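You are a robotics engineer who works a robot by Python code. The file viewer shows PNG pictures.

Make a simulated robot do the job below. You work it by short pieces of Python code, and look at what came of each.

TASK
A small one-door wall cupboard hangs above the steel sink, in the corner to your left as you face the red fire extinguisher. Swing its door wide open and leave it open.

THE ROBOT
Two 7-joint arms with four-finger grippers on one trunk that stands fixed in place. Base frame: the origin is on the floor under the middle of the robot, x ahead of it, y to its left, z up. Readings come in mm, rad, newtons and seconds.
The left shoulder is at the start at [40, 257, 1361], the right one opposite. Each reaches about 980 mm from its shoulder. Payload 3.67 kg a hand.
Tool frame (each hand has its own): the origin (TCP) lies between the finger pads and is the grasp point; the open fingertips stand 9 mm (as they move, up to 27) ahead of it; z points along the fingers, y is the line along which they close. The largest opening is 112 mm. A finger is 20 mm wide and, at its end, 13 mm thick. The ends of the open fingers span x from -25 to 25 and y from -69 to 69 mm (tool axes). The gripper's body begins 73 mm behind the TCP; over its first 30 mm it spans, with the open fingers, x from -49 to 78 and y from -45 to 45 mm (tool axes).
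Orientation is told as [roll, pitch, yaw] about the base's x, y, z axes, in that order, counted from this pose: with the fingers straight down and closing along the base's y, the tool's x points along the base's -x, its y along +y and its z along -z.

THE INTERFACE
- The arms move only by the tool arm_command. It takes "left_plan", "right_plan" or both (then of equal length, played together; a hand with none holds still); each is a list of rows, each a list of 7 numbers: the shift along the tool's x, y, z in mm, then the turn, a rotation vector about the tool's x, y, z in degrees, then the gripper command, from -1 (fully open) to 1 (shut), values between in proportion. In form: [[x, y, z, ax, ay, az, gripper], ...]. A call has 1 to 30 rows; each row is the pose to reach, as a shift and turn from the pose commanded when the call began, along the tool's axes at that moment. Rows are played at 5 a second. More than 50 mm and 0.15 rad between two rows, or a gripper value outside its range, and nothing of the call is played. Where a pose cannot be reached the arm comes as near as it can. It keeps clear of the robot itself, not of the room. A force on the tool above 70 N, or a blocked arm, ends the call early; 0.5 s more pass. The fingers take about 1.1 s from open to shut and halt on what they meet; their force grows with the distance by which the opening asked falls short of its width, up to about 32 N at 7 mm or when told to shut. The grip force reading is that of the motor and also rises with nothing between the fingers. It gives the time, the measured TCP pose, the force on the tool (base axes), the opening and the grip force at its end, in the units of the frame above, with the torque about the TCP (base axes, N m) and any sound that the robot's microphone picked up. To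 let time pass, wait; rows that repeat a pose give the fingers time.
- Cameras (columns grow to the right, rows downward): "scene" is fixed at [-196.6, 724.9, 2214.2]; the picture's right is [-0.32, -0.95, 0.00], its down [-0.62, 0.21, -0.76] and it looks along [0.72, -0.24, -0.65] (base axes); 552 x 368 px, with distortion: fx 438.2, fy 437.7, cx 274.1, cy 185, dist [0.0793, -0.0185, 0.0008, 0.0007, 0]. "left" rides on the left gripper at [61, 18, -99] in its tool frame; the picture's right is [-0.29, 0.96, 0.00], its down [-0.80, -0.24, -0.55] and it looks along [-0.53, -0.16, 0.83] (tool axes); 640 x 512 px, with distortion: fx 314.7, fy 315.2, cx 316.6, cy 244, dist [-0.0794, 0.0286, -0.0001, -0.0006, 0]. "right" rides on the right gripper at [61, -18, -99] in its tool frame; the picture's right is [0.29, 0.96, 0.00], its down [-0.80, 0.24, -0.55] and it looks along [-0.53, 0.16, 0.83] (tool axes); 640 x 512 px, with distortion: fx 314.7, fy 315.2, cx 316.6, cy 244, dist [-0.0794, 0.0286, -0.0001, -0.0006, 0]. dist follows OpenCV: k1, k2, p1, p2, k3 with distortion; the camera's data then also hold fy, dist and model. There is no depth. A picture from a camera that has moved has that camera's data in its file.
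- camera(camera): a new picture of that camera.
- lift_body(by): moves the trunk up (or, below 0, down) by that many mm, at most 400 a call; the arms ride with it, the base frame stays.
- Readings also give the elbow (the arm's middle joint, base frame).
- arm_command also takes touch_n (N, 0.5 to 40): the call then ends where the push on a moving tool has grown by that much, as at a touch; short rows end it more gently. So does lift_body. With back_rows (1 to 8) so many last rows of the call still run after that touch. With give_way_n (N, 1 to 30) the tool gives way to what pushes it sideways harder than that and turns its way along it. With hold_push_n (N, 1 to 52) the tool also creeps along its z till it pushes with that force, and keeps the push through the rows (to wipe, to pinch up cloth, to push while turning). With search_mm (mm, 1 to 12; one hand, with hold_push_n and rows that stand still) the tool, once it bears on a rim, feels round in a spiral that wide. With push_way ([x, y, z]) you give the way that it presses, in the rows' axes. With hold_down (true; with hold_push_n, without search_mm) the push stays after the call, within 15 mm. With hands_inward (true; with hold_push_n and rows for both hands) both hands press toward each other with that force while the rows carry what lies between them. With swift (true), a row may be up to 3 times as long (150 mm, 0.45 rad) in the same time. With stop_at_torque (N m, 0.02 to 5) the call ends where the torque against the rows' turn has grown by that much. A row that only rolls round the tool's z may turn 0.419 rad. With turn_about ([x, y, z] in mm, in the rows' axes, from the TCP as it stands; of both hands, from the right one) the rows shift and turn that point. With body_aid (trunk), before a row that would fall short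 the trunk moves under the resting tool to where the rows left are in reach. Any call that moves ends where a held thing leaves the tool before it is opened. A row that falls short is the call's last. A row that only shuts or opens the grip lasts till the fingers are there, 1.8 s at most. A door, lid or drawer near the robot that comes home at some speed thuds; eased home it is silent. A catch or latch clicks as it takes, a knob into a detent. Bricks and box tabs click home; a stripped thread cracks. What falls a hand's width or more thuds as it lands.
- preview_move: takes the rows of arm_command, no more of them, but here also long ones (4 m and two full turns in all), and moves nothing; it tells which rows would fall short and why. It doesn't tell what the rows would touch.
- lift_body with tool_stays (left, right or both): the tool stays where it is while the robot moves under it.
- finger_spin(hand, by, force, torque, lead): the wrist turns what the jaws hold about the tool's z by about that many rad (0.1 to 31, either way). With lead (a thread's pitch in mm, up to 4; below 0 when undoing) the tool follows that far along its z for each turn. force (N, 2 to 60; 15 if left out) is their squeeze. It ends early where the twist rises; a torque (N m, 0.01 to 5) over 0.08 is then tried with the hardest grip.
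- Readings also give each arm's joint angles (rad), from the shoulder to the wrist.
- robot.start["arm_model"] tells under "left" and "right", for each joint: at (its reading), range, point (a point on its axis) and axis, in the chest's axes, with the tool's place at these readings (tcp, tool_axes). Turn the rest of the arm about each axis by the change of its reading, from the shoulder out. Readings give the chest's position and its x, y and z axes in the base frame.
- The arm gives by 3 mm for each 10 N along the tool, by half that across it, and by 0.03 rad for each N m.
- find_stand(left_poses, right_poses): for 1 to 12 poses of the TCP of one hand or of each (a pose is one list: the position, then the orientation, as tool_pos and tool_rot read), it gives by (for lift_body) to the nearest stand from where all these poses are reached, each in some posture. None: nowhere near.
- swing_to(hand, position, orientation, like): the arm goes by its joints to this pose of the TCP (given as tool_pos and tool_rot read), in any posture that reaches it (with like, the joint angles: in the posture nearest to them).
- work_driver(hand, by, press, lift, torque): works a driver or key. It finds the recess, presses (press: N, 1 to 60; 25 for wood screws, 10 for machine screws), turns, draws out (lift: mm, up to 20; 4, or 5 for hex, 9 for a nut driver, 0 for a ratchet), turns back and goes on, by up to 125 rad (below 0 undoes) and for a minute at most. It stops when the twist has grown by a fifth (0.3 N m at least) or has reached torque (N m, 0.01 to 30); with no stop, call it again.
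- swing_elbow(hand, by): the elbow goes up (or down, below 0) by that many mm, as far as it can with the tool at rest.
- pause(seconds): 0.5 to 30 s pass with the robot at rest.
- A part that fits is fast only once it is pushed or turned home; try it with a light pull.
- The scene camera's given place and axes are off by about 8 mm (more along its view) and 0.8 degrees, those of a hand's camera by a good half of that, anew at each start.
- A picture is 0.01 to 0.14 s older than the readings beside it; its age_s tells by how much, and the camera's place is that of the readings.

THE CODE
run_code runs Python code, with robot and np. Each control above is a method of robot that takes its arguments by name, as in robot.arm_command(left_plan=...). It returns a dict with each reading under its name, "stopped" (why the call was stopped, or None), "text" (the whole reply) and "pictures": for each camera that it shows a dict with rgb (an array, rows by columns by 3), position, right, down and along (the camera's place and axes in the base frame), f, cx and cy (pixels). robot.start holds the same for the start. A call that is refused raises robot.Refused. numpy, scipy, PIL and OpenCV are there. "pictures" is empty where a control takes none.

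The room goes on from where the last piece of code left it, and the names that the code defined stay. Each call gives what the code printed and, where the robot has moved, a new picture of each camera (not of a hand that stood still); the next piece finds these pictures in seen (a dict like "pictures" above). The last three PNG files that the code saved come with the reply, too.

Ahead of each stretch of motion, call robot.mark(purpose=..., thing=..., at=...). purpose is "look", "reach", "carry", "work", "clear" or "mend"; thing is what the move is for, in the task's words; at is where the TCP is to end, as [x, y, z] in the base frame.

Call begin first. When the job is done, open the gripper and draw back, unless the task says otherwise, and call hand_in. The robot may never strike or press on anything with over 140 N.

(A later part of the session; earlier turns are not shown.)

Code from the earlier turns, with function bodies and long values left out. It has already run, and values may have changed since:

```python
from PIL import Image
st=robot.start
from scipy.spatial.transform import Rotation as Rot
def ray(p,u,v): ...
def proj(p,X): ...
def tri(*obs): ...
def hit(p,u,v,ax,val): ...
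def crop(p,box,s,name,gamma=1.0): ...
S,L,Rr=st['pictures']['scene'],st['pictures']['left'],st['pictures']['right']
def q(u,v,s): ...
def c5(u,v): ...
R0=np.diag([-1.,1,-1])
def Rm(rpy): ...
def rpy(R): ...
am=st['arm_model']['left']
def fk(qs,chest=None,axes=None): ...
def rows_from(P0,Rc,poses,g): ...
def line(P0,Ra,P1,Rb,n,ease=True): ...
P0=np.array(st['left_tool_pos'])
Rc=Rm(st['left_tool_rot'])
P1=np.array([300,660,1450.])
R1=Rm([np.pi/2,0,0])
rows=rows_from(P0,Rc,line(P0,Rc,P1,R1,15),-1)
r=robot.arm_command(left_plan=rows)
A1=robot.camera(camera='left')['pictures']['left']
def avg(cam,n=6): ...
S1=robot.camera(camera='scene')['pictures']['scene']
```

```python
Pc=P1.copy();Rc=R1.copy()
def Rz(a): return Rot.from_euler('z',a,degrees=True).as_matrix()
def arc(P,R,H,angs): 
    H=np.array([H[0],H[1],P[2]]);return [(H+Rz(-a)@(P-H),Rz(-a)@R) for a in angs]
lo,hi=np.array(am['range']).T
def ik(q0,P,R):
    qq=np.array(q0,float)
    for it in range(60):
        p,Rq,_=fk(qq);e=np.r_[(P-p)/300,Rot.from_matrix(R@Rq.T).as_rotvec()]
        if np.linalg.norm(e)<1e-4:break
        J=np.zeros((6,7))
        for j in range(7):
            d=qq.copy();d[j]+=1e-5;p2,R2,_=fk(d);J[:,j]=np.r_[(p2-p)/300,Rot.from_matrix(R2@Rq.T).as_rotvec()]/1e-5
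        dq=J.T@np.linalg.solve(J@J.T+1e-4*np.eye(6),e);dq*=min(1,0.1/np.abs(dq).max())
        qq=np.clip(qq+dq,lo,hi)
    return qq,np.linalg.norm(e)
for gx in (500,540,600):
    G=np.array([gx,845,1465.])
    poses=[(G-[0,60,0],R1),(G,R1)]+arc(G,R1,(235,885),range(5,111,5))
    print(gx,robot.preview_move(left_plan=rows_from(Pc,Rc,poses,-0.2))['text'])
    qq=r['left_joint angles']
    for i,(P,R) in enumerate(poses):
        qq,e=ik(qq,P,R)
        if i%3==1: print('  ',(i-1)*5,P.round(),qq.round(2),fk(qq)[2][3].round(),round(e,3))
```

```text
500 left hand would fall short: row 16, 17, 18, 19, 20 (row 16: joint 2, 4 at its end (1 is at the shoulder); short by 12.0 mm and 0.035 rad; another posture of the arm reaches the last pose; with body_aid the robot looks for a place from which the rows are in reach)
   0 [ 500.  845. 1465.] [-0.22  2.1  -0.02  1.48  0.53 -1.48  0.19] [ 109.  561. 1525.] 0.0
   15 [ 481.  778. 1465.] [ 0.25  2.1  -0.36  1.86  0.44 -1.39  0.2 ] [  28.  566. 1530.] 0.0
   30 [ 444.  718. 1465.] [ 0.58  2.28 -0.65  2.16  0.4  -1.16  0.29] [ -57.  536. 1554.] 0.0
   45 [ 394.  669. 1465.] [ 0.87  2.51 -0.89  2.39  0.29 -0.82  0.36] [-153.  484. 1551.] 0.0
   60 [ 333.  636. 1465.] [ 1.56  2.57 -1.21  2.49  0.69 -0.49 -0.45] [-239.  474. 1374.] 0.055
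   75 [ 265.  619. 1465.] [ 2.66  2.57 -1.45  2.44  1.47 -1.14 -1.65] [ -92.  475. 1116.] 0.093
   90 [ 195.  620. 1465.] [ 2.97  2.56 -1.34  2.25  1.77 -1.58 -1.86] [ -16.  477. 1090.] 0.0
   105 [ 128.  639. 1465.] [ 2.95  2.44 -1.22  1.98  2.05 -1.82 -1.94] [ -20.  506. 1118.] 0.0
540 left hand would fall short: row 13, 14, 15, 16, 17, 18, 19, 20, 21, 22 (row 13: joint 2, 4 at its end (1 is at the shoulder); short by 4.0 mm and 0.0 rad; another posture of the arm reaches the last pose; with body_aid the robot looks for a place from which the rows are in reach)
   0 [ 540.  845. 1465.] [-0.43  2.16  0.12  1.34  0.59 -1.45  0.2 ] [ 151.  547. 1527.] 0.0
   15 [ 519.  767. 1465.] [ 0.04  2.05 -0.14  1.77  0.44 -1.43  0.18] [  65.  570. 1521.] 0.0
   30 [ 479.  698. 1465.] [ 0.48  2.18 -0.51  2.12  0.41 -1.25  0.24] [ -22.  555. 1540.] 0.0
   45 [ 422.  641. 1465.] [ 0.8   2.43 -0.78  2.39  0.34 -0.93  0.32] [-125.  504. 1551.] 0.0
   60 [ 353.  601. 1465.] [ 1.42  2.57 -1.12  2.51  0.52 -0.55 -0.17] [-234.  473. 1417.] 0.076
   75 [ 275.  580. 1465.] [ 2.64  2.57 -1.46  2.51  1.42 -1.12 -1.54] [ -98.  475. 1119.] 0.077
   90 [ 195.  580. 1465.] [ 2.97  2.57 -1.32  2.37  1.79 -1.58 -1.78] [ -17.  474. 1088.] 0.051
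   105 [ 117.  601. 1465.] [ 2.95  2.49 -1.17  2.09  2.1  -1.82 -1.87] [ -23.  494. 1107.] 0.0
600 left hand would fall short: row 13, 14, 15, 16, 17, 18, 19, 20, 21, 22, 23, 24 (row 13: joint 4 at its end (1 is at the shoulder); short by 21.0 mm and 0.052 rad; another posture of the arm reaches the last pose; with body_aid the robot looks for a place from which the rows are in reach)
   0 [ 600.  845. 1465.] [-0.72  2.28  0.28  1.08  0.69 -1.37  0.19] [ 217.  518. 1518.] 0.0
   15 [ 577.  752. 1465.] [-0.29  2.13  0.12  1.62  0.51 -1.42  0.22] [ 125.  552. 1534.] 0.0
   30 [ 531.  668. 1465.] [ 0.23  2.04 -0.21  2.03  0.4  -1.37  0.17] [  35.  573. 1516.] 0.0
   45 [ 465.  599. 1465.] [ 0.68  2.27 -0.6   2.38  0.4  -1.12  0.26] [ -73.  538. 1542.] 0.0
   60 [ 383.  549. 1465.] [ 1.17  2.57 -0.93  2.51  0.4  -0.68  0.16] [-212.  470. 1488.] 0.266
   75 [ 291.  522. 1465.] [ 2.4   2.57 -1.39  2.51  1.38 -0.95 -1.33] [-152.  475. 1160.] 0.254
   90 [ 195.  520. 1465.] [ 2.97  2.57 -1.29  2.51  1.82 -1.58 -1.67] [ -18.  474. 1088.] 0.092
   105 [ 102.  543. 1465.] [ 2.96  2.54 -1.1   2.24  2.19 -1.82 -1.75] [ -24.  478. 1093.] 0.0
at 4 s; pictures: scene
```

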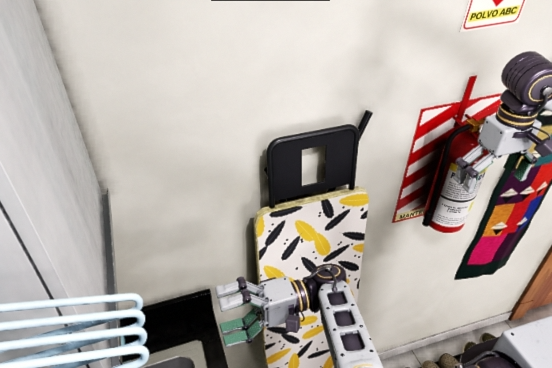

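```python
for gx,dz in [(430,0),(460,0),(460,150),(500,150),(500,250),(550,250),(550,350),(600,350)]:
    G=np.array([gx,845,1465.+dz])
    poses=[(G-[0,60,0],R1),(G,R1)]+arc(G,R1,(235,885),range(5,111,5))
    print(gx,dz,robot.preview_move(left_plan=rows_from(Pc,Rc,poses,-0.2))['text'][:230])
    qq=r['left_joint angles']
    for P,R in line(Pc,Rc,*poses[0],6): qq,e=ik(qq,P,R)
    for i,(P,R) in enumerate(poses):
        qq,e=ik(qq,P,R)
        if i%3==1: print('  ',(i-1)*5,qq.round(2),(fk(qq)[2][3]-[0,0,dz]).round(),round(e,3))
```

```text
430 0 every row is in reach
   0 [ 0.17  2.12 -0.37  1.7   0.51 -1.49  0.22] [  40.  563. 1535.] 0.0
   15 [ 0.47  2.26 -0.64  1.99  0.46 -1.29  0.29] [ -32.  541. 1558.] 0.0
   30 [ 0.71  2.44 -0.85  2.21  0.35 -0.99  0.36] [-110.  501. 1567.] 0.0
   45 [ 1.08  2.57 -1.08  2.34  0.25 -0.64  0.23] [-200.  472. 1506.] 0.004
   60 [ 1.7   2.57 -1.29  2.36  1.04 -0.41 -0.91] [-238.  474. 1335.] 0.129
   75 [ 2.53  2.57 -1.39  2.24  1.61 -1.06 -1.8 ] [-125.  475. 1137.] 0.035
   90 [ 2.62  2.53 -1.3   2.04  1.93 -1.35 -2.05] [-102.  483. 1130.] 0.0
   105 [ 2.61  2.42 -1.23  1.76  2.16 -1.63 -2.18] [ -94.  511. 1155.] 0.0
460 0 every row is in reach
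   0 [ 0.01  2.09 -0.22  1.61  0.5  -1.5   0.2 ] [  68.  566. 1528.] 0.0
   15 [ 0.39  2.19 -0.53  1.94  0.46 -1.33  0.26] [  -7.  552. 1548.] 0.0
   30 [ 0.66  2.38 -0.77  2.19  0.38 -1.07  0.34] [ -88.  516. 1564.] 0.0
   45 [ 0.95  2.57 -0.99  2.36  0.24 -0.71  0.34] [-179.  471. 1537.] 0.0
   60 [ 1.66  2.57 -1.26  2.42  0.88 -0.44 -0.71] [-239.  474. 1347.] 0.099
   75 [ 2.61  2.57 -1.42  2.33  1.54 -1.11 -1.74] [-105.  475. 1124.] 0.059
   90 [ 2.78  2.54 -1.31  2.13  1.85 -1.45 -1.96] [ -66.  480. 1109.] 0.0
   105 [ 2.76  2.44 -1.22  1.86  2.1  -1.71 -2.08] [ -64.  508. 1135.] 0.0
460 150 every row is in reach
   0 [-0.    2.25 -0.08  1.42  0.69 -1.4  -0.04] [  71.  532. 1430.] 0.0
   15 [ 0.39  2.22 -0.26  1.74  0.65 -1.29 -0.08] [ -11.  541. 1414.] 0.0
   30 [ 0.77  2.29 -0.48  1.99  0.71 -1.08 -0.16] [ -94.  530. 1390.] 0.0
   45 [ 1.07  2.45 -0.66  2.15  0.88 -0.76 -0.33] [-174.  496. 1358.] 0.0
   60 [ 1.34  2.57 -0.78  2.19  1.39 -0.51 -0.89] [-231.  467. 1296.] 0.0
   75 [ 1.71  2.51 -0.87  2.12  1.99 -0.72 -1.61] [-230.  484. 1193.] 0.0
   90 [ 1.93  2.44 -0.89  1.93  2.29 -1.06 -1.95] [-203.  504. 1140.] 0.0
   105 [ 1.99  2.34 -0.87  1.67  2.49 -1.4  -2.13] [-175.  527. 1137.] 0.0
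500 150 every row is in reach
   0 [-0.19  2.27  0.05  1.28  0.72 -1.38 -0.04] [ 113.  524. 1429.] 0.0
   15 [ 0.22  2.2  -0.11  1.67  0.64 -1.32 -0.08] [  26.  543. 1416.] 0.0
   30 [ 0.65  2.21 -0.35  1.96  0.68 -1.17 -0.16] [ -59.  545. 1389.] 0.0
   45 [ 1.02  2.36 -0.57  2.16  0.84 -0.88 -0.29] [-149.  517. 1358.] 0.0
   60 [ 1.28  2.57 -0.72  2.25  1.28 -0.54 -0.7 ] [-226.  466. 1314.] 0.0
   75 [ 1.69  2.54 -0.83  2.21  1.93 -0.69 -1.49] [-237.  476. 1199.] 0.0
   90 [ 1.96  2.47 -0.87  2.05  2.28 -1.04 -1.86] [-211.  493. 1132.] 0.0
   105 [ 2.04  2.39 -0.85  1.78  2.5  -1.39 -2.05] [-185.  515. 1122.] 0.0
500 250 every row is in reach
   0 [-0.26  2.39  0.13  1.02  0.85 -1.29 -0.24] [ 138.  494. 1353.] 0.0
   15 [ 0.12  2.3   0.06  1.45  0.79 -1.26 -0.26] [  43.  518. 1348.] 0.0
   30 [ 0.51  2.2  -0.06  1.74  0.82 -1.19 -0.39] [ -34.  542. 1305.] 0.0
   45 [ 0.94  2.17 -0.25  1.94  1.01 -1.06 -0.61] [ -97.  552. 1248.] 0.0
   60 [ 1.32  2.23 -0.43  2.02  1.37 -0.93 -0.94] [-150.  544. 1190.] 0.0
   75 [ 1.62  2.24 -0.54  1.98  1.8  -0.99 -1.36] [-166.  543. 1128.] 0.0
   90 [ 1.82  2.19 -0.57  1.83  2.12 -1.21 -1.68] [-152.  553. 1090.] 0.0
   105 [ 1.87  2.11 -0.52  1.57  2.34 -1.5  -1.86] [-129.  566. 1088.] 0.0
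550 250 every row is in reach
   0 [-0.51  2.45  0.25  0.76  0.92 -1.24 -0.28] [ 201.  474. 1337.] 0.0
   15 [-0.07  2.34  0.18  1.33  0.81 -1.26 -0.23] [  89.  506. 1356.] 0.0
   30 [ 0.31  2.21  0.09  1.69  0.81 -1.23 -0.33] [   4.  537. 1322.] 0.0
   45 [ 0.78  2.09 -0.08  1.94  0.93 -1.17 -0.54] [ -59.  563. 1256.] 0.0
   60 [ 1.26  2.11 -0.33  2.08  1.25 -1.06 -0.82] [-116.  563. 1192.] 0.0
   75 [ 1.63  2.18 -0.48  2.08  1.7  -1.05 -1.2 ] [-151.  554. 1129.] 0.0
   90 [ 1.87  2.17 -0.53  1.95  2.07 -1.23 -1.53] [-146.  556. 1083.] 0.0
   105 [ 1.95  2.11 -0.5   1.7   2.32 -1.5  -1.73] [-128.  566. 1074.] 0.0
550 350 left hand would fall short: row 2 (row 2: joint 2 at its end (1 is at the shoulder); short by 47.0 mm and 0.0 rad; another posture of the arm reaches the last pose; with body_aid the robot looks for a place from which the rows are
   0 [-0.77  2.53  0.71  0.19  0.79 -1.13 -0.64] [ 265.  440. 1210.] 0.178
   15 [-0.31  2.32  0.67  0.98  0.7  -1.29 -0.57] [ 141.  501. 1244.] 0.0
   30 [-0.04  2.12  0.7   1.4   0.74 -1.34 -0.67] [  71.  546. 1210.] 0.0
   45 [ 0.18  1.93  0.77  1.66  0.87 -1.38 -0.85] [  36.  578. 1158.] 0.0
   60 [ 0.36  1.78  0.87  1.79  1.08 -1.45 -1.06] [  25.  596. 1107.] 0.0
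   75 [ 0.49  1.68  0.99  1.79  1.35 -1.55 -1.25] [  24.  603. 1076.] 0.0
   90 [ 0.6   1.66  1.09  1.66  1.63 -1.68 -1.4 ] [  18.  604. 1068.] 0.0
   105 [ 0.66  1.71  1.16  1.41  1.89 -1.82 -1.54] [   2.  601. 1080.] 0.0
600 350 left hand would fall short: row 1, 2, 3 (row 1: joint 2 at its end (1 is at the shoulder); short by 34.0 mm and 0.0 rad; another posture of the arm reaches the last pose; with body_aid the robot looks for a place from which the ro
   0 [-0.86  2.57  0.5   0.09  1.04 -1.09 -0.62] [ 288.  435. 1186.] 0.326
   15 [-0.82  2.57  1.5   0.03  2.02 -1.8  -3.  ] [ 268.  421. 1223.] 2.38
   30 [-1.15  2.57  1.26  0.03  1.76 -1.84 -3.  ] [ 328.  422. 1128.] 2.656
   45 [-1.15  2.57  1.22  0.03  1.69 -1.9  -3.  ] [ 328.  423. 1127.] 2.609
   60 [-1.15  2.57  1.18  0.03  1.64 -1.94 -3.  ] [ 328.  423. 1126.] 2.612
   75 [-1.15  2.57  1.15  0.03  1.6  -1.96 -3.  ] [ 328.  423. 1125.] 2.663
   90 [-1.15  2.57  1.12  0.03  1.58 -1.98 -3.  ] [ 329.  424. 1124.] 2.751
   105 [-1.15  2.57  1.1   0.03  1.56 -1.99 -3.  ] [ 329.  424. 1123.] 2.865
at 4 s; pictures: scene
```

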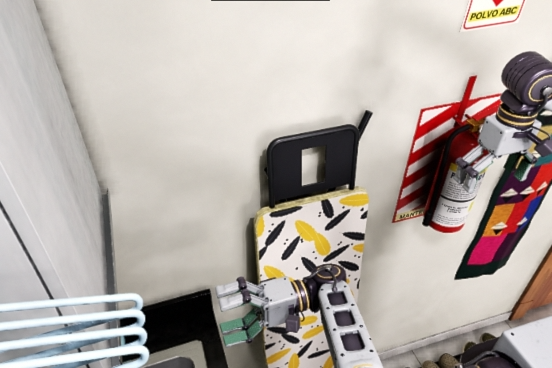

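```python
robot.mark(purpose='reach',thing='handle of the wall cupboard door',at=[520,845,1465])
r=robot.lift_body(by=-250,tool_stays='left')
print(r['text'])
G=np.array([520,845,1465.])
poses=[(G-[0,60,0],R1),(G,R1)]+arc(G,R1,(235,885),range(5,111,5))
print(robot.preview_move(left_plan=rows_from(Pc,Rc,poses,-0.2))['text'])
```

```text
t: 8.5
left_tool_pos: [298.2, 661.5, 1454.4]
left_tool_rot: [1.572, 0.0, 0.0]
left_contact_force: [1.1, 0.1, 0.3]
left_wrist_torque: [0.02, 0.0, -0.02]
left_gripper_width: 112.2
left_gripper_force: 0.0
left_joint angles: [0.6, 2.538, -0.164, 1.99, 0.953, -1.677, -0.161]
left_elbow: [-96.5, 457.8, 1364.6]
right_tool_pos: [345.0, 68.3, 1367.3]
right_tool_rot: [-0.002, 0.0, 0.0]
right_contact_force: [0.8, 0.1, 0.1]
right_wrist_torque: [-0.01, 0.02, -0.04]
right_gripper_width: 112.1
right_gripper_force: 0.2
right_joint angles: [2.503, 0.136, -1.463, 1.23, -0.698, 2.012, -1.784]
right_elbow: [246.2, -273.0, 1398.0]
trunk travel left (down, up): [-231.0, 283.0]
chest position: [3.6, 2.5, 1111.4]
chest axes: [[1.0, 0.0, -0.0025], [0.0, 1.0, -0.002], [0.0025, 0.002, 1.0]]
every row is in reach
at 8 s; pictures: scene, right
```

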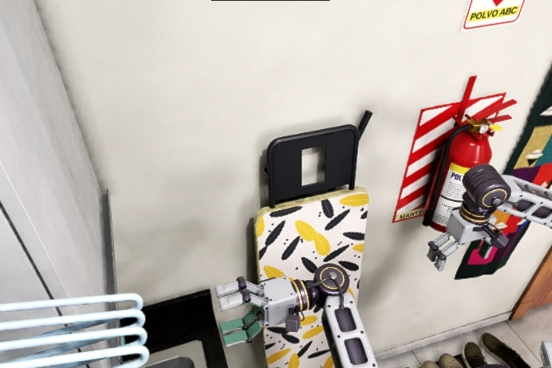

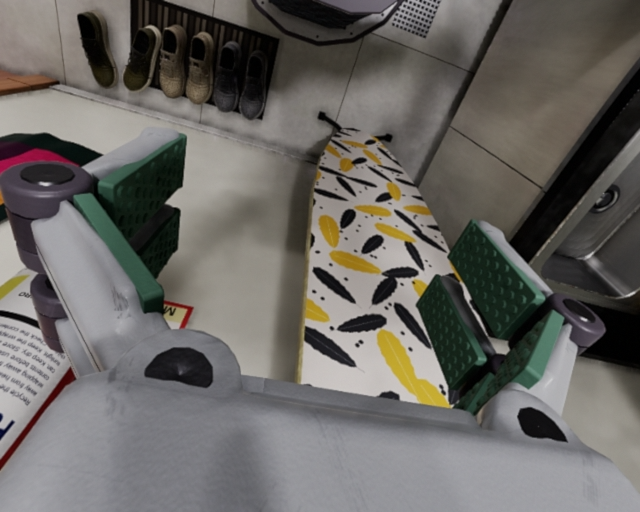

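```python
Pc=np.array(r['left_tool_pos']);Rc=Rm(r['left_tool_rot'])
P2=np.array([520,795,1465.])
robot.mark(purpose='reach',thing='handle of the wall cupboard door',at=P2.tolist())
n=10
r=robot.arm_command(left_plan=rows_from(Pc,Rc,line(Pc,Rc,P2,R1,n),np.linspace(-0.9,0.2,n)))
print(r['text'])
A2=robot.camera(camera='left')['pictures']['left'];S2=robot.camera(camera='scene')['pictures']['scene']
crop(A2,(0,0,640,512),2,'a2.png');crop(S2,(60,170,260,330),6,'s2.png')
```

```text
t: 11.0
left_tool_pos: [520.1, 794.8, 1464.1]
left_tool_rot: [1.571, -0.001, 0.002]
left_contact_force: [-0.2, -0.5, -0.5]
left_wrist_torque: [0.02, 0.02, 0.01]
left_gripper_width: 45.2
left_gripper_force: 0.0
left_joint angles: [-0.272, 2.374, 0.278, 1.114, 0.77, -1.443, -0.237]
left_elbow: [137.3, 496.2, 1349.8]
right_tool_pos: [345.2, 68.4, 1366.8]
right_tool_rot: [-0.002, 0.0, 0.0]
right_contact_force: [0.4, -1.0, 0.2]
right_wrist_torque: [0.03, 0.01, 0.01]
right_gripper_width: 112.1
right_gripper_force: 0.0
right_joint angles: [2.505, 0.14, -1.461, 1.237, -0.696, 2.011, -1.78]
right_elbow: [243.8, -271.8, 1397.2]
left joints allow a turn about the tool's z of: [2.793, -3.491]
trunk travel left (down, up): [-231.0, 283.0]
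chest position: [4.1, 1.7, 1109.9]
chest axes: [[1.0, 0.0001, -0.004], [-0.0001, 1.0, -0.0024], [0.004, 0.0024, 1.0]]
at 11 s; pictures: scene, left, a2.png, s2.png
```

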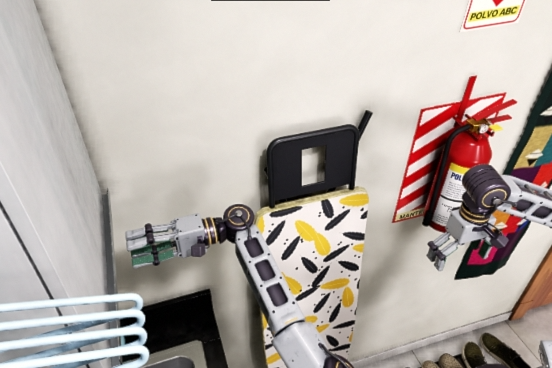

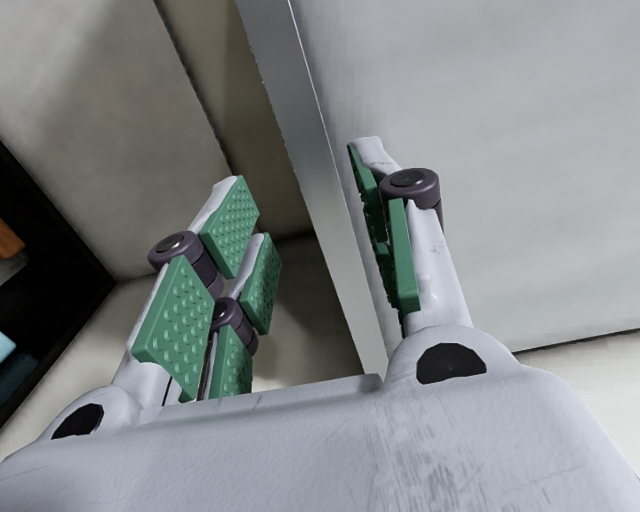

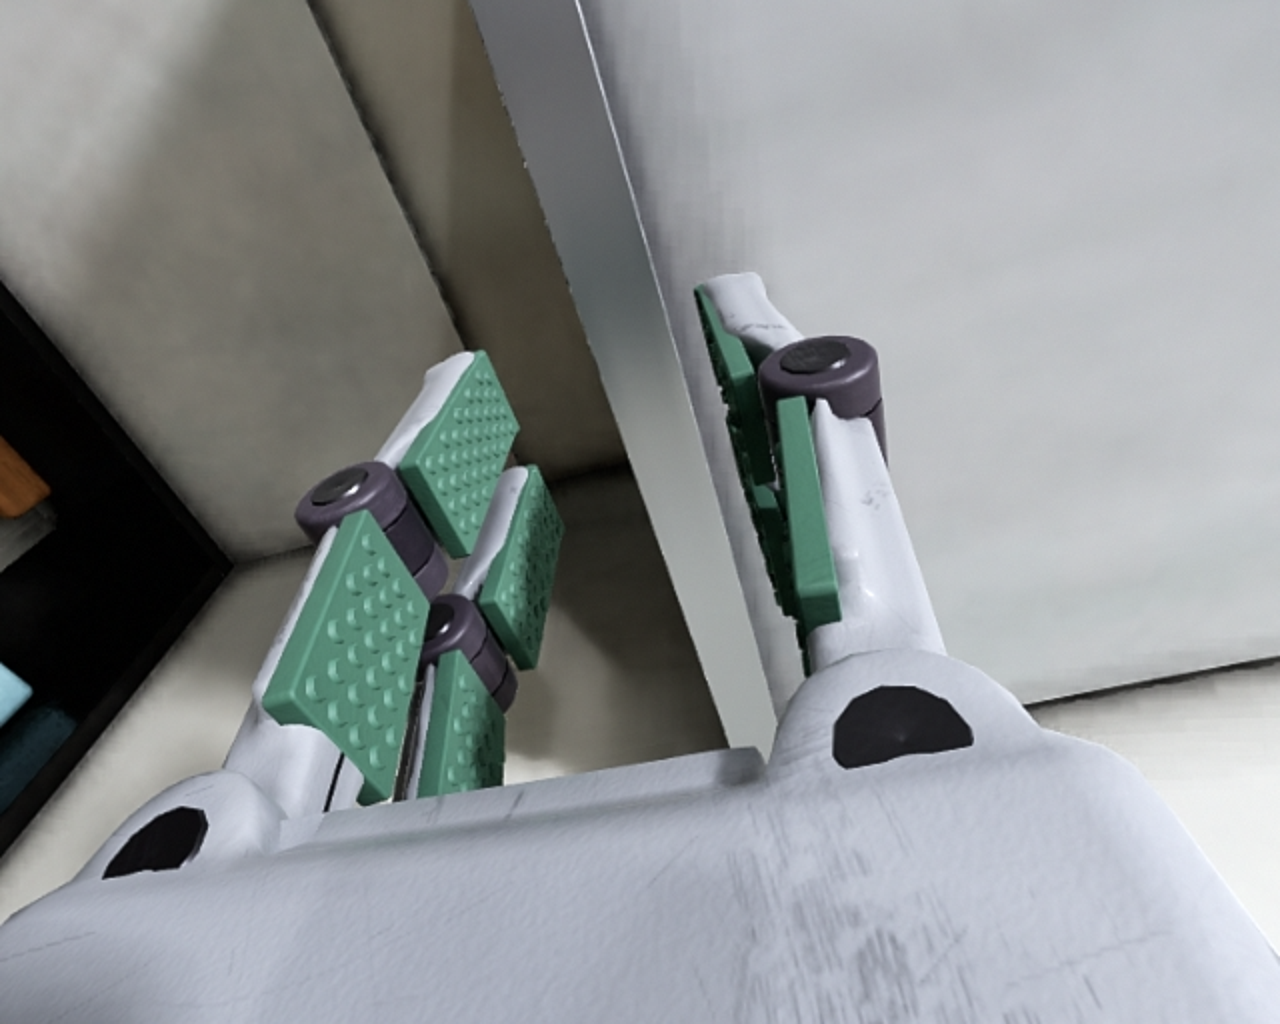

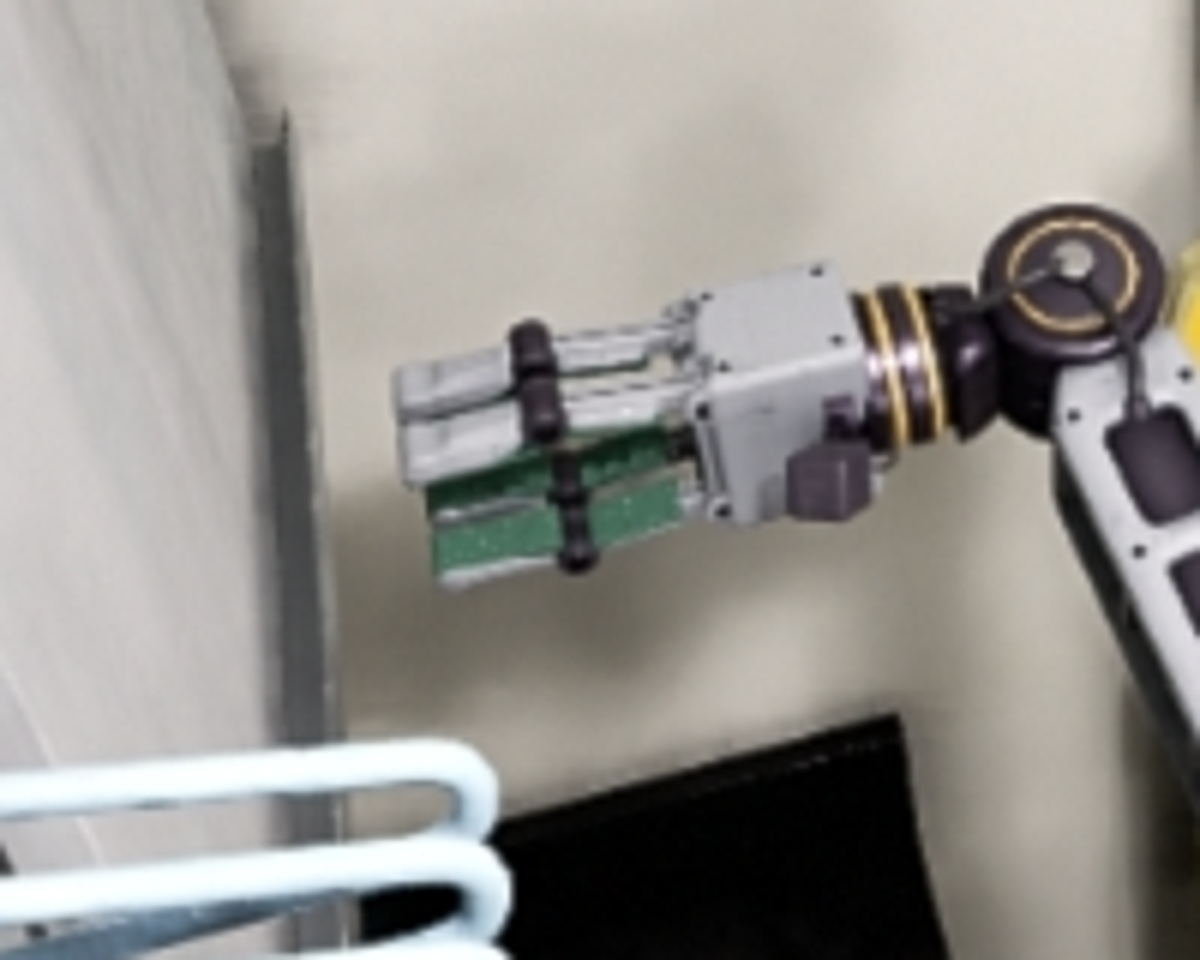

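```python
def c6(u,v): return (60+(u+.5)/6-.5,170+(v+.5)/6-.5)
print('upper tip',hit(S2,*c6(394,372),2,1497),hit(S2,*c6(402,470),2,1497))
print('lower tip',hit(S2,*c6(427,490),2,1442),hit(S2,*c6(435,572),2,1442))
print('lip bottom front',hit(S2,*c6(326,500),2,1455),hit(S2,*c6(343,720),2,1455))
print('lip top',hit(S2,*c6(318,500),2,1475),hit(S2,*c6(332,690),2,1475),hit(S2,*c6(288,112),2,1475))
print('door foot',hit(S2,*c6(268,500),2,1457),hit(S2,*c6(280,720),2,1457),hit(S2,*c6(252,150),2,1457))
for y in (845,850,855):
  print(y)
  for nm,uv in [('b',q(472,3,2)),('b',q(600,380,2)),('b',q(728,742,2)),('t',q(579,3,2)),('t',q(684,380,2)),('t',q(775,715,2))]:
    print('  ',nm,hit(A2,*uv,1,y))
  for nm,uv in [('lip bl',q(613,161,2)),('lip tl',q(660,148,2)),('lip br',q(772,745,2)),('lip tr',q(790,690,2))]:
    print('  ',nm,hit(A1,*uv,1,y))
print('pads',hit(A2,*q(695,290,2),1,819),hit(A2,*q(486,352,2),1,819),hit(A2,*q(565,527,2),1,819))
```

```text
upper tip [ 552.553  824.075 1497.   ] [ 502.371  824.697 1497.   ]
lower tip [ 542.585  824.161 1442.   ] [ 500.973  824.418 1442.   ]
lip bottom front [ 537.233  857.989 1455.   ] [ 433.322  857.241 1455.   ]
lip top [ 518.834  857.185 1475.   ] [ 430.537  856.601 1475.   ] [ 745.708  858.364 1475.   ]
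door foot [ 542.224  877.681 1457.   ] [ 438.69   876.994 1457.   ] [ 747.654  877.015 1457.   ]
845
   b [ 438.702  845.    1455.744]
   b [ 522.095  845.    1454.71 ]
   b [ 683.419  845.    1454.833]
   t [ 444.901  845.    1475.78 ]
   t [ 528.283  845.    1475.524]
   t [ 671.811  845.    1475.606]
   lip bl [ 260.782  845.    1455.363]
   lip tl [ 261.55   845.    1475.158]
   lip br [ 672.795  845.    1452.453]
   lip tr [ 611.737  845.    1474.945]
850
   b [ 437.953  850.    1454.861]
   b [ 524.111  850.    1453.792]
   b [ 690.784  850.    1453.919]
   t [ 444.357  850.    1475.56 ]
   t [ 530.504  850.    1475.296]
   t [ 678.791  850.    1475.381]
   lip bl [ 261.218  850.    1455.092]
   lip tl [ 261.999  850.    1475.234]
   lip br [ 680.454  850.    1452.131]
   lip tr [ 618.326  850.    1475.018]
855
   b [ 437.204  855.    1453.977]
   b [ 526.126  855.    1452.874]
   b [ 698.149  855.    1453.004]
   t [ 443.813  855.    1475.341]
   t [ 532.725  855.    1475.068]
   t [ 685.77   855.    1475.155]
   lip bl [ 261.654  855.    1454.821]
   lip tl [ 262.449  855.    1475.311]
   lip br [ 688.114  855.    1451.81 ]
   lip tr [ 624.915  855.    1475.09 ]
pads [ 498.657  819.    1483.564] [ 498.683  819.    1438.591] [ 546.382  819.    1438.819]
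at 11 s; pictures: none, as the robot has not moved
```

```python
def short(r):
    print({k:r[k] for k in r if k.startswith('left') or k in('t','stopped','sound','chest position')})
    t=r['text'].split('\n');print([l for l in t if not l.startswith(('left_','right_','t:','chest','trunk'))])
Pc=P2.copy();Rc=R1.copy()
G=np.array([520,842,1467.5])
robot.mark(purpose='reach',thing='handle of the wall cupboard door',at=G.tolist())
r=robot.arm_command(left_plan=rows_from(Pc,Rc,line(Pc,Rc,G,R1,5),0.2),touch_n=5)
short(r)
if not r['stopped']:
    r=robot.arm_command(left_plan=[[0,0,0,0,0,0,1]])
    short(r)
S3=robot.camera(camera='scene')['pictures']['scene'];crop(S3,(60,170,260,330),6,'s2.png')
```

```text
{'stopped': None, 't': 13.3, 'left_tool_pos': [519.8, 842.2, 1467.1], 'left_tool_rot': [1.572, -0.002, 0.001], 'left_contact_force': [-0.2, 0.3, -0.1], 'left_wrist_torque': [0.03, -0.03, 0.01], 'left_gripper_width': 45.2, 'left_gripper_force': 0.0, 'left_joint angles': [-0.339, 2.356, 0.284, 0.962, 0.771, -1.326, -0.281], 'left_elbow': [155.1, 498.4, 1340.2], "left joints allow a turn about the tool's z of": [2.793, -3.491], 'chest position': [3.9, 1.9, 1109.9]}
["left joints allow a turn about the tool's z of: [2.793, -3.491]"]
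{'stopped': None, 't': 14.1, 'left_tool_pos': [520.5, 841.2, 1467.0], 'left_tool_rot': [1.568, 0.001, -0.001], 'left_contact_force': [0.3, 0.5, 3.3], 'left_mean force': [0.48, 0.13, 1.47], 'left_wrist_torque': [-0.11, 0.04, 0.01], 'left_gripper_width': 21.8, 'left_gripper_force': 31.6, 'left_joint angles': [-0.342, 2.36, 0.288, 0.953, 0.777, -1.325, -0.288], 'left_elbow': [156.5, 499.6, 1343.6], "left joints allow a turn about the tool's z of": [2.793, -3.491], 'chest position': [3.7, 1.6, 1110.0]}
["left joints allow a turn about the tool's z of: [2.793, -3.491]"]
at 14 s; pictures: scene, left, s2.png
```

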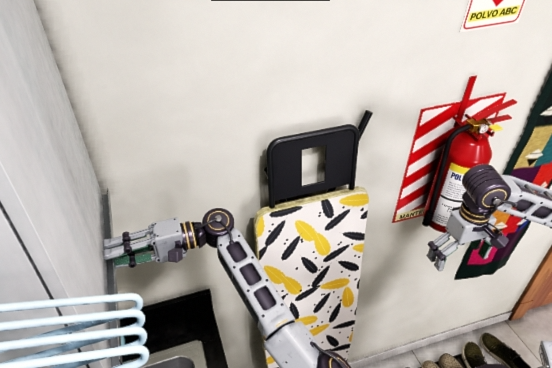

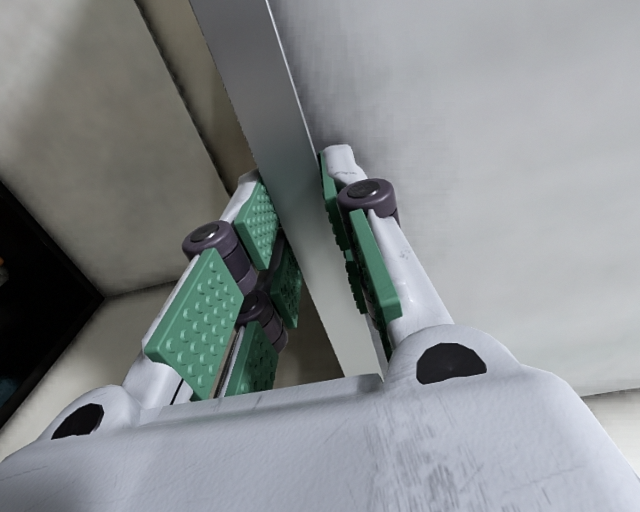

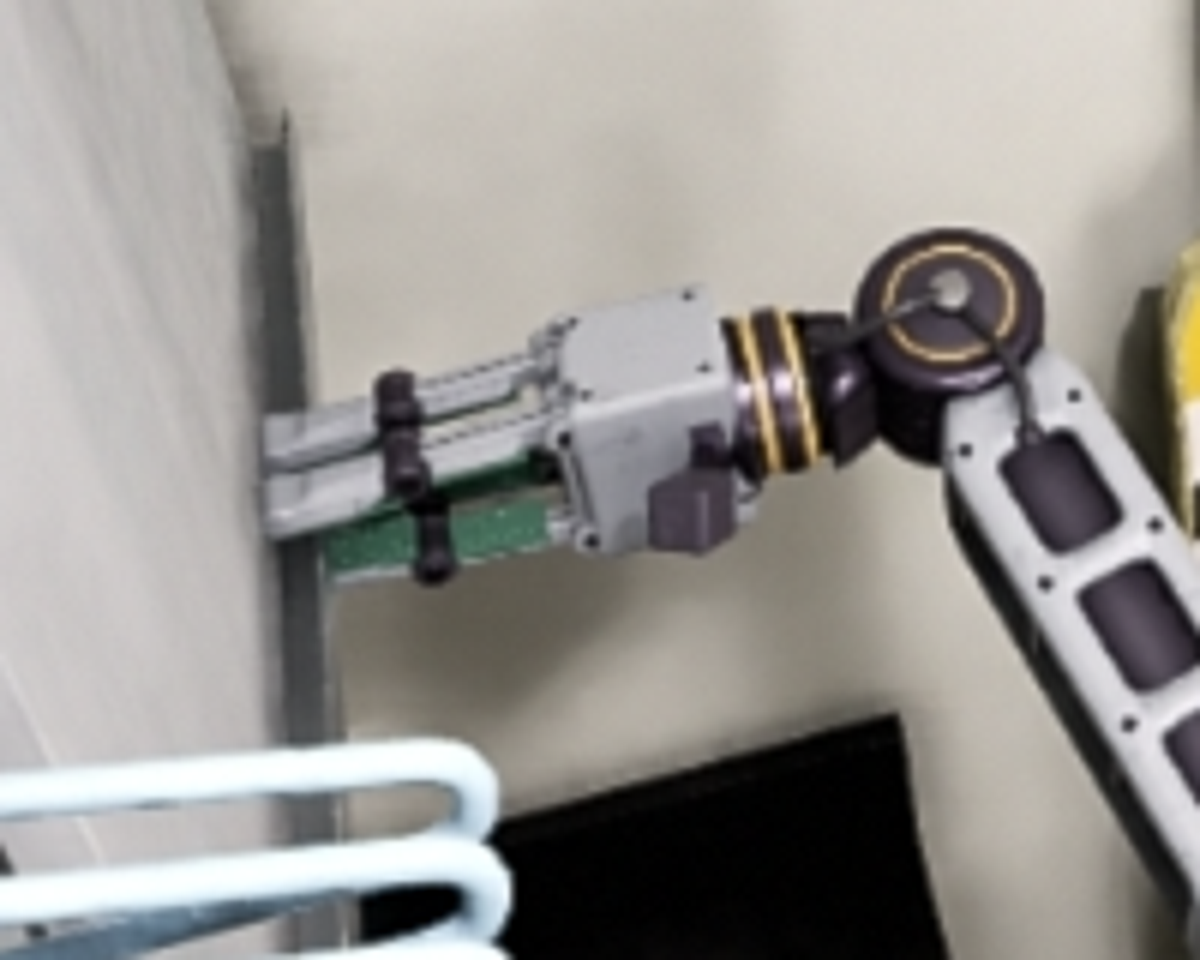

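```python
log=[r]
robot.mark(purpose='work',thing='wall cupboard door',at=[508,790,1467])
r=robot.arm_command(left_plan=[[0,0,-d,0,0,0,1] for d in (3,7,13,20,28,37,46,55)],give_way_n=4)
short(r);log.append(r)
S3=robot.camera(camera='scene')['pictures']['scene'];crop(S3,(0,0,368,368),3,'s2.png')
```

```text
{'stopped': None, 't': 16.2, 'left_tool_pos': [511.3, 791.3, 1467.1], 'left_tool_rot': [1.563, 0.002, -0.099], 'left_contact_force': [-11.3, 5.0, 0.4], 'left_wrist_torque': [-0.03, 0.2, -0.36], 'left_gripper_width': 21.8, 'left_gripper_force': 31.9, 'left_joint angles': [-0.173, 2.32, 0.274, 1.213, 0.749, -1.391, -0.272], 'left_elbow': [111.0, 509.4, 1348.8], "left joints allow a turn about the tool's z of": [2.793, -3.491], 'chest position': [0.6, 4.2, 1110.5]}
["left joints allow a turn about the tool's z of: [2.793, -3.491]"]
at 16 s; pictures: scene, left, s2.png
```

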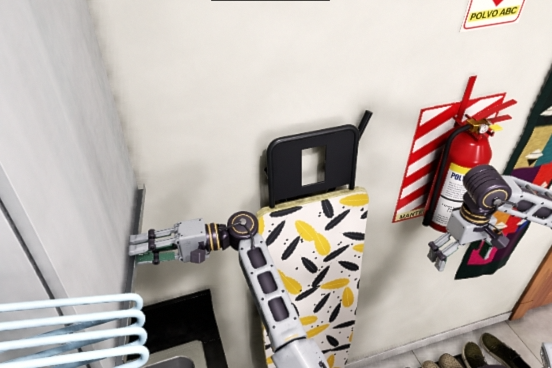

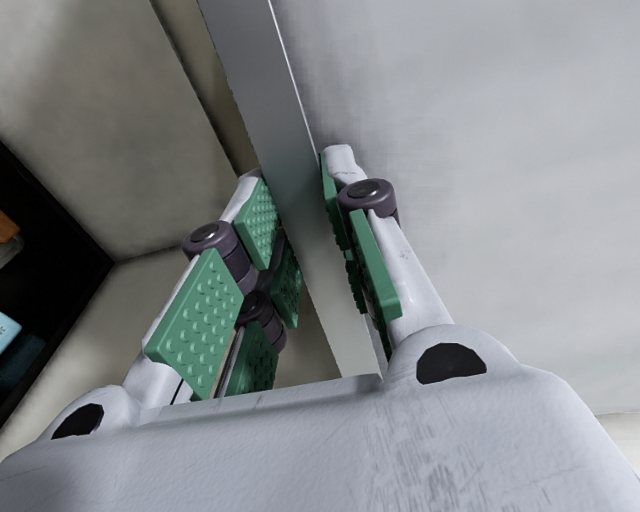

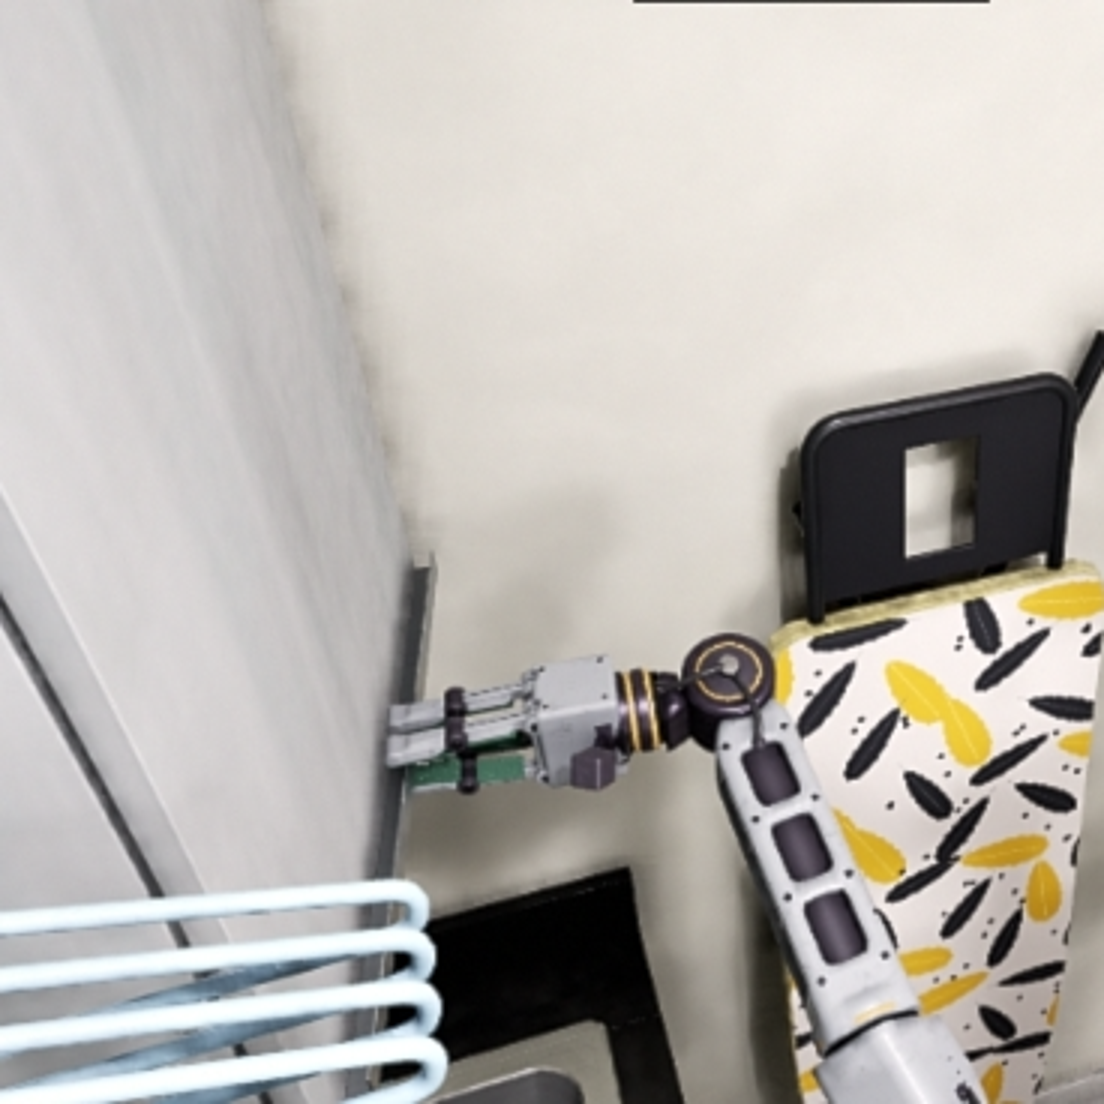

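```python
A3=robot.camera(camera='left')['pictures']['left']
crop(S3,(110,170,170,230),16,'b.png')
im=np.hstack([S2['rgb'][150:300,0:80],S3['rgb'][150:300,0:80]]);Image.fromarray(im).resize((1280,1200),Image.BICUBIC).save('c.png')
def lipline(p,rows_,guess,half=6):
    g=p['rgb'].astype(float).mean(2);out=[]
    for v in rows_:
        u0=int(round(guess(v)));seg=g[v,u0-half:u0+half+1];k=np.argmax(seg[1:-1])+1
        a,b,c=seg[k-1:k+2];out.append((u0-half+k+0.5*(a-c)/(a-2*b+c+1e-9),v))
    return out
for nm,uv in [('tip',q(432,550,3)),('mid',q(420,690,3)),('near',q(397,870,3)),('near2',q(374,1085,3))]:
    print(nm,hit(S3,*uv,2,1475))
for p in (S2,S3):
    pts=lipline(p,range(175,285,20),lambda v:(v-161)*0.505,4)
    print(np.array([hit(p,u,v,0,235)[1] for u,v in pts]))
```

```text
tip [ 738.15   770.229 1475.   ]
mid [ 571.181  795.681 1475.   ]
near [ 406.556  825.174 1475.   ]
near2 [ 257.571  848.633 1475.   ]
[874.665 874.848 874.91  874.89  874.918 874.68 ]
[874.453 874.641 874.646 874.58  874.447 874.57 ]
at 16 s; pictures: b.png, c.png
```

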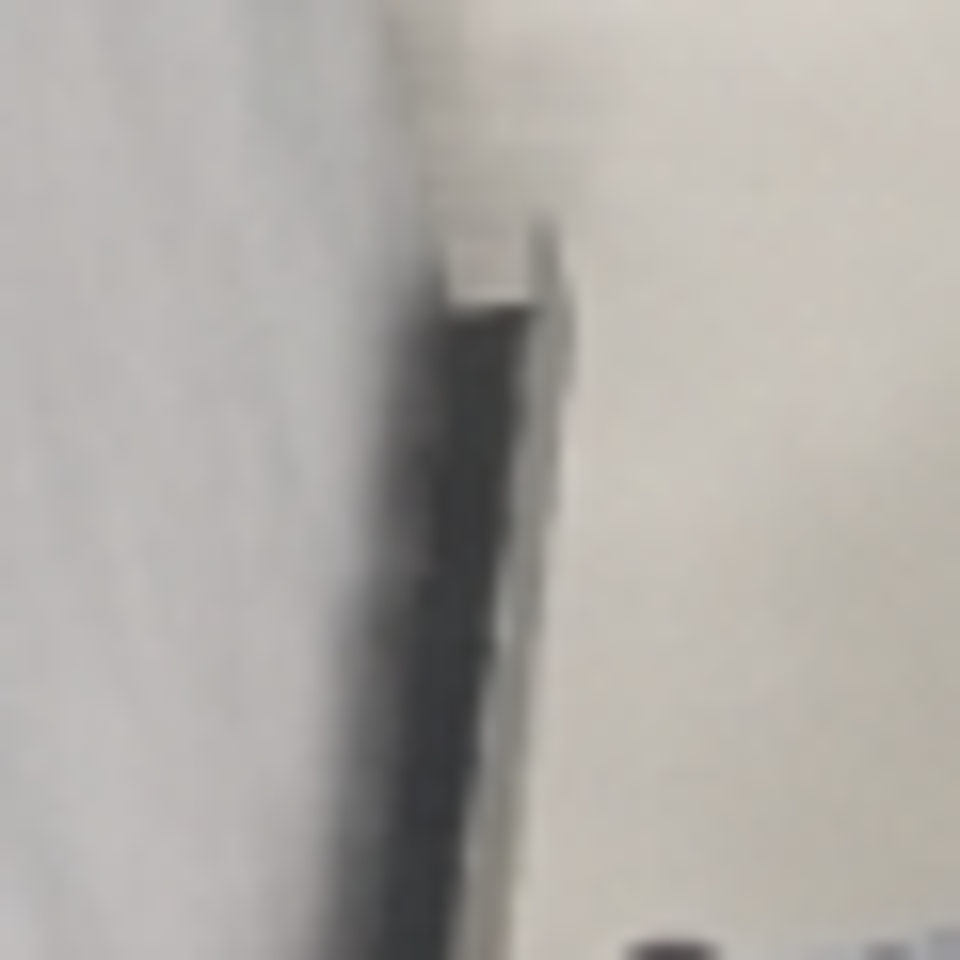

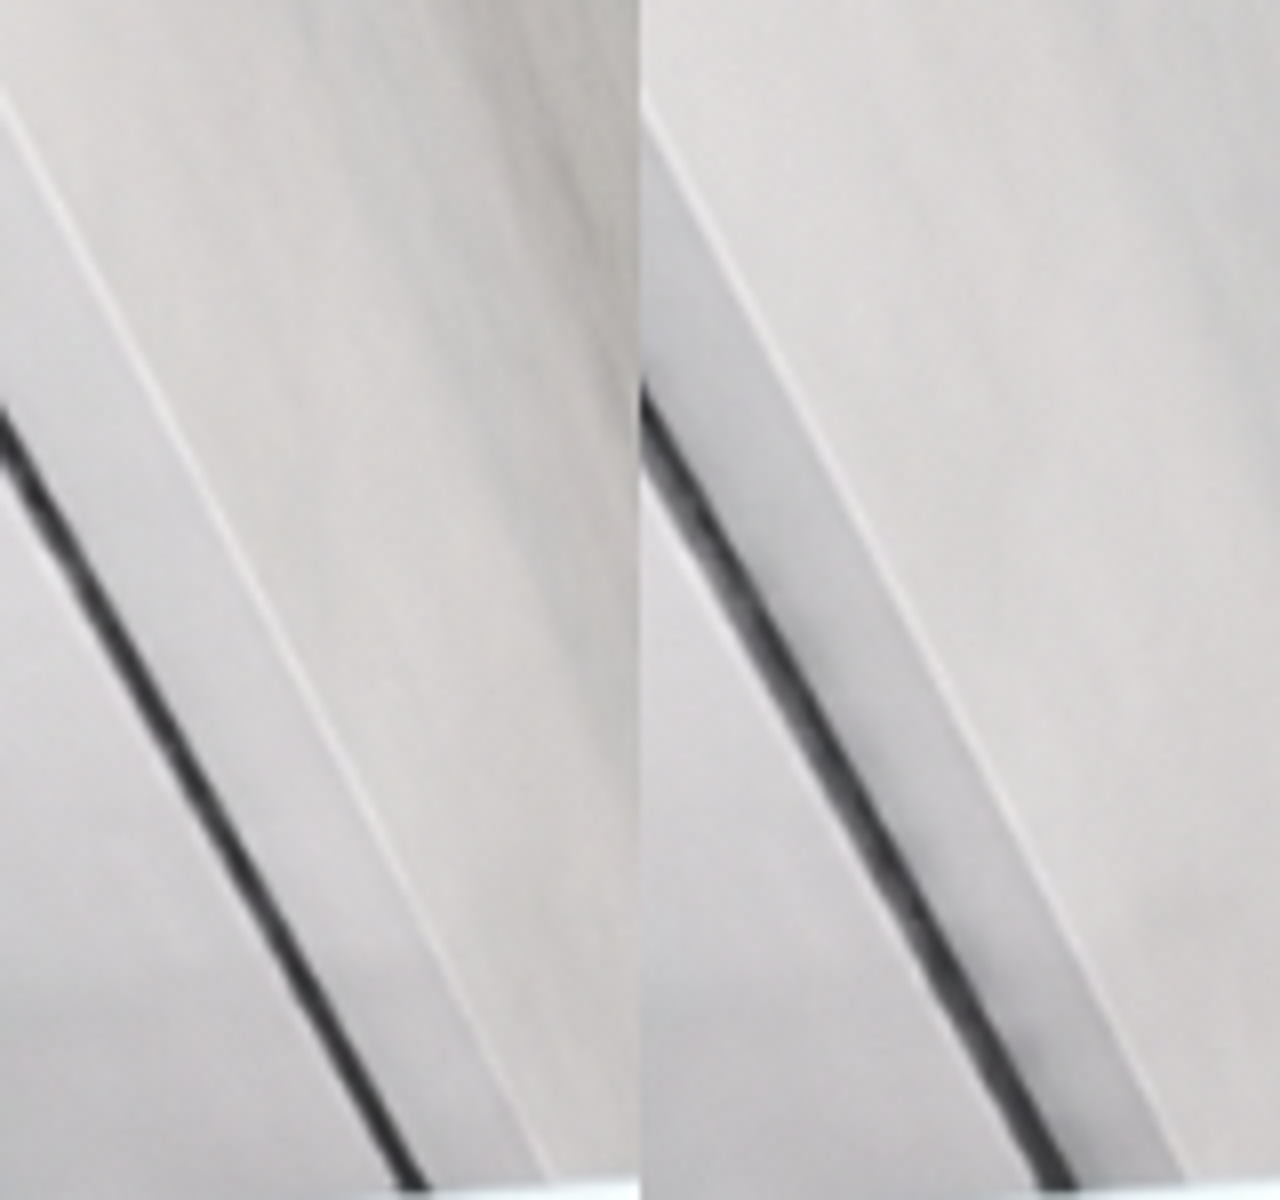

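```python
H=(231,872);G=np.array([520.3,841.3,1467.3])
Pc=np.array([515.8,787.4,1467.3]);Rc=Rm([1.566,0.0,-0.092])
n=22;s=np.arange(1,n+1)/n;s=0.6*s+0.4*(0.5-0.5*np.cos(np.pi*s))
angs=10.4+(80-10.4)*s
poses=arc(G,R1,H,angs)
poses=[(P,Rz(5.0*max(0,1-(i+1)/6))@R) for i,(P,R) in enumerate(poses)]
rows=rows_from(Pc,Rc,poses,1)
pv=robot.preview_move(left_plan=rows)['text'];print(pv,np.array(rows[0]))
if pv.startswith('every row'):
    robot.mark(purpose='work',thing='wall cupboard door',at=poses[-1][0].round().tolist())
    r=robot.arm_command(left_plan=rows);short(r);log.append(r)
    Pc,Rc=poses[-1];print(Pc,rpy(Rc))
    S4=robot.camera(camera='scene')['pictures']['scene'];crop(S4,(0,0,552,368),2.5,'s2.png')
```

```text
every row is in reach [ 8.16  -0.041 -8.484 -0.275 -3.002  0.007  1.   ]
{'stopped': None, 't': 21.1, 'left_tool_pos': [253.0, 579.8, 1468.0], 'left_tool_rot': [1.564, -0.001, -1.409], 'left_contact_force': [1.5, -3.5, 2.6], 'left_wrist_torque': [-0.08, 0.42, -0.27], 'left_gripper_width': 21.8, 'left_gripper_force': 31.7, 'left_joint angles': [1.78, 2.105, -0.518, 2.009, 1.794, -1.166, -1.347], 'left_elbow': [-129.3, 566.2, 1103.7], "left joints allow a turn about the tool's z of": [1.571, -4.538], 'chest position': [1.9, 2.1, 1110.4]}
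["left joints allow a turn about the tool's z of: [1.571, -4.538]"]
[ 251.003  581.764 1467.3  ] [ 1.571 -0.    -1.396]
at 21 s; pictures: scene, left, s2.png
```

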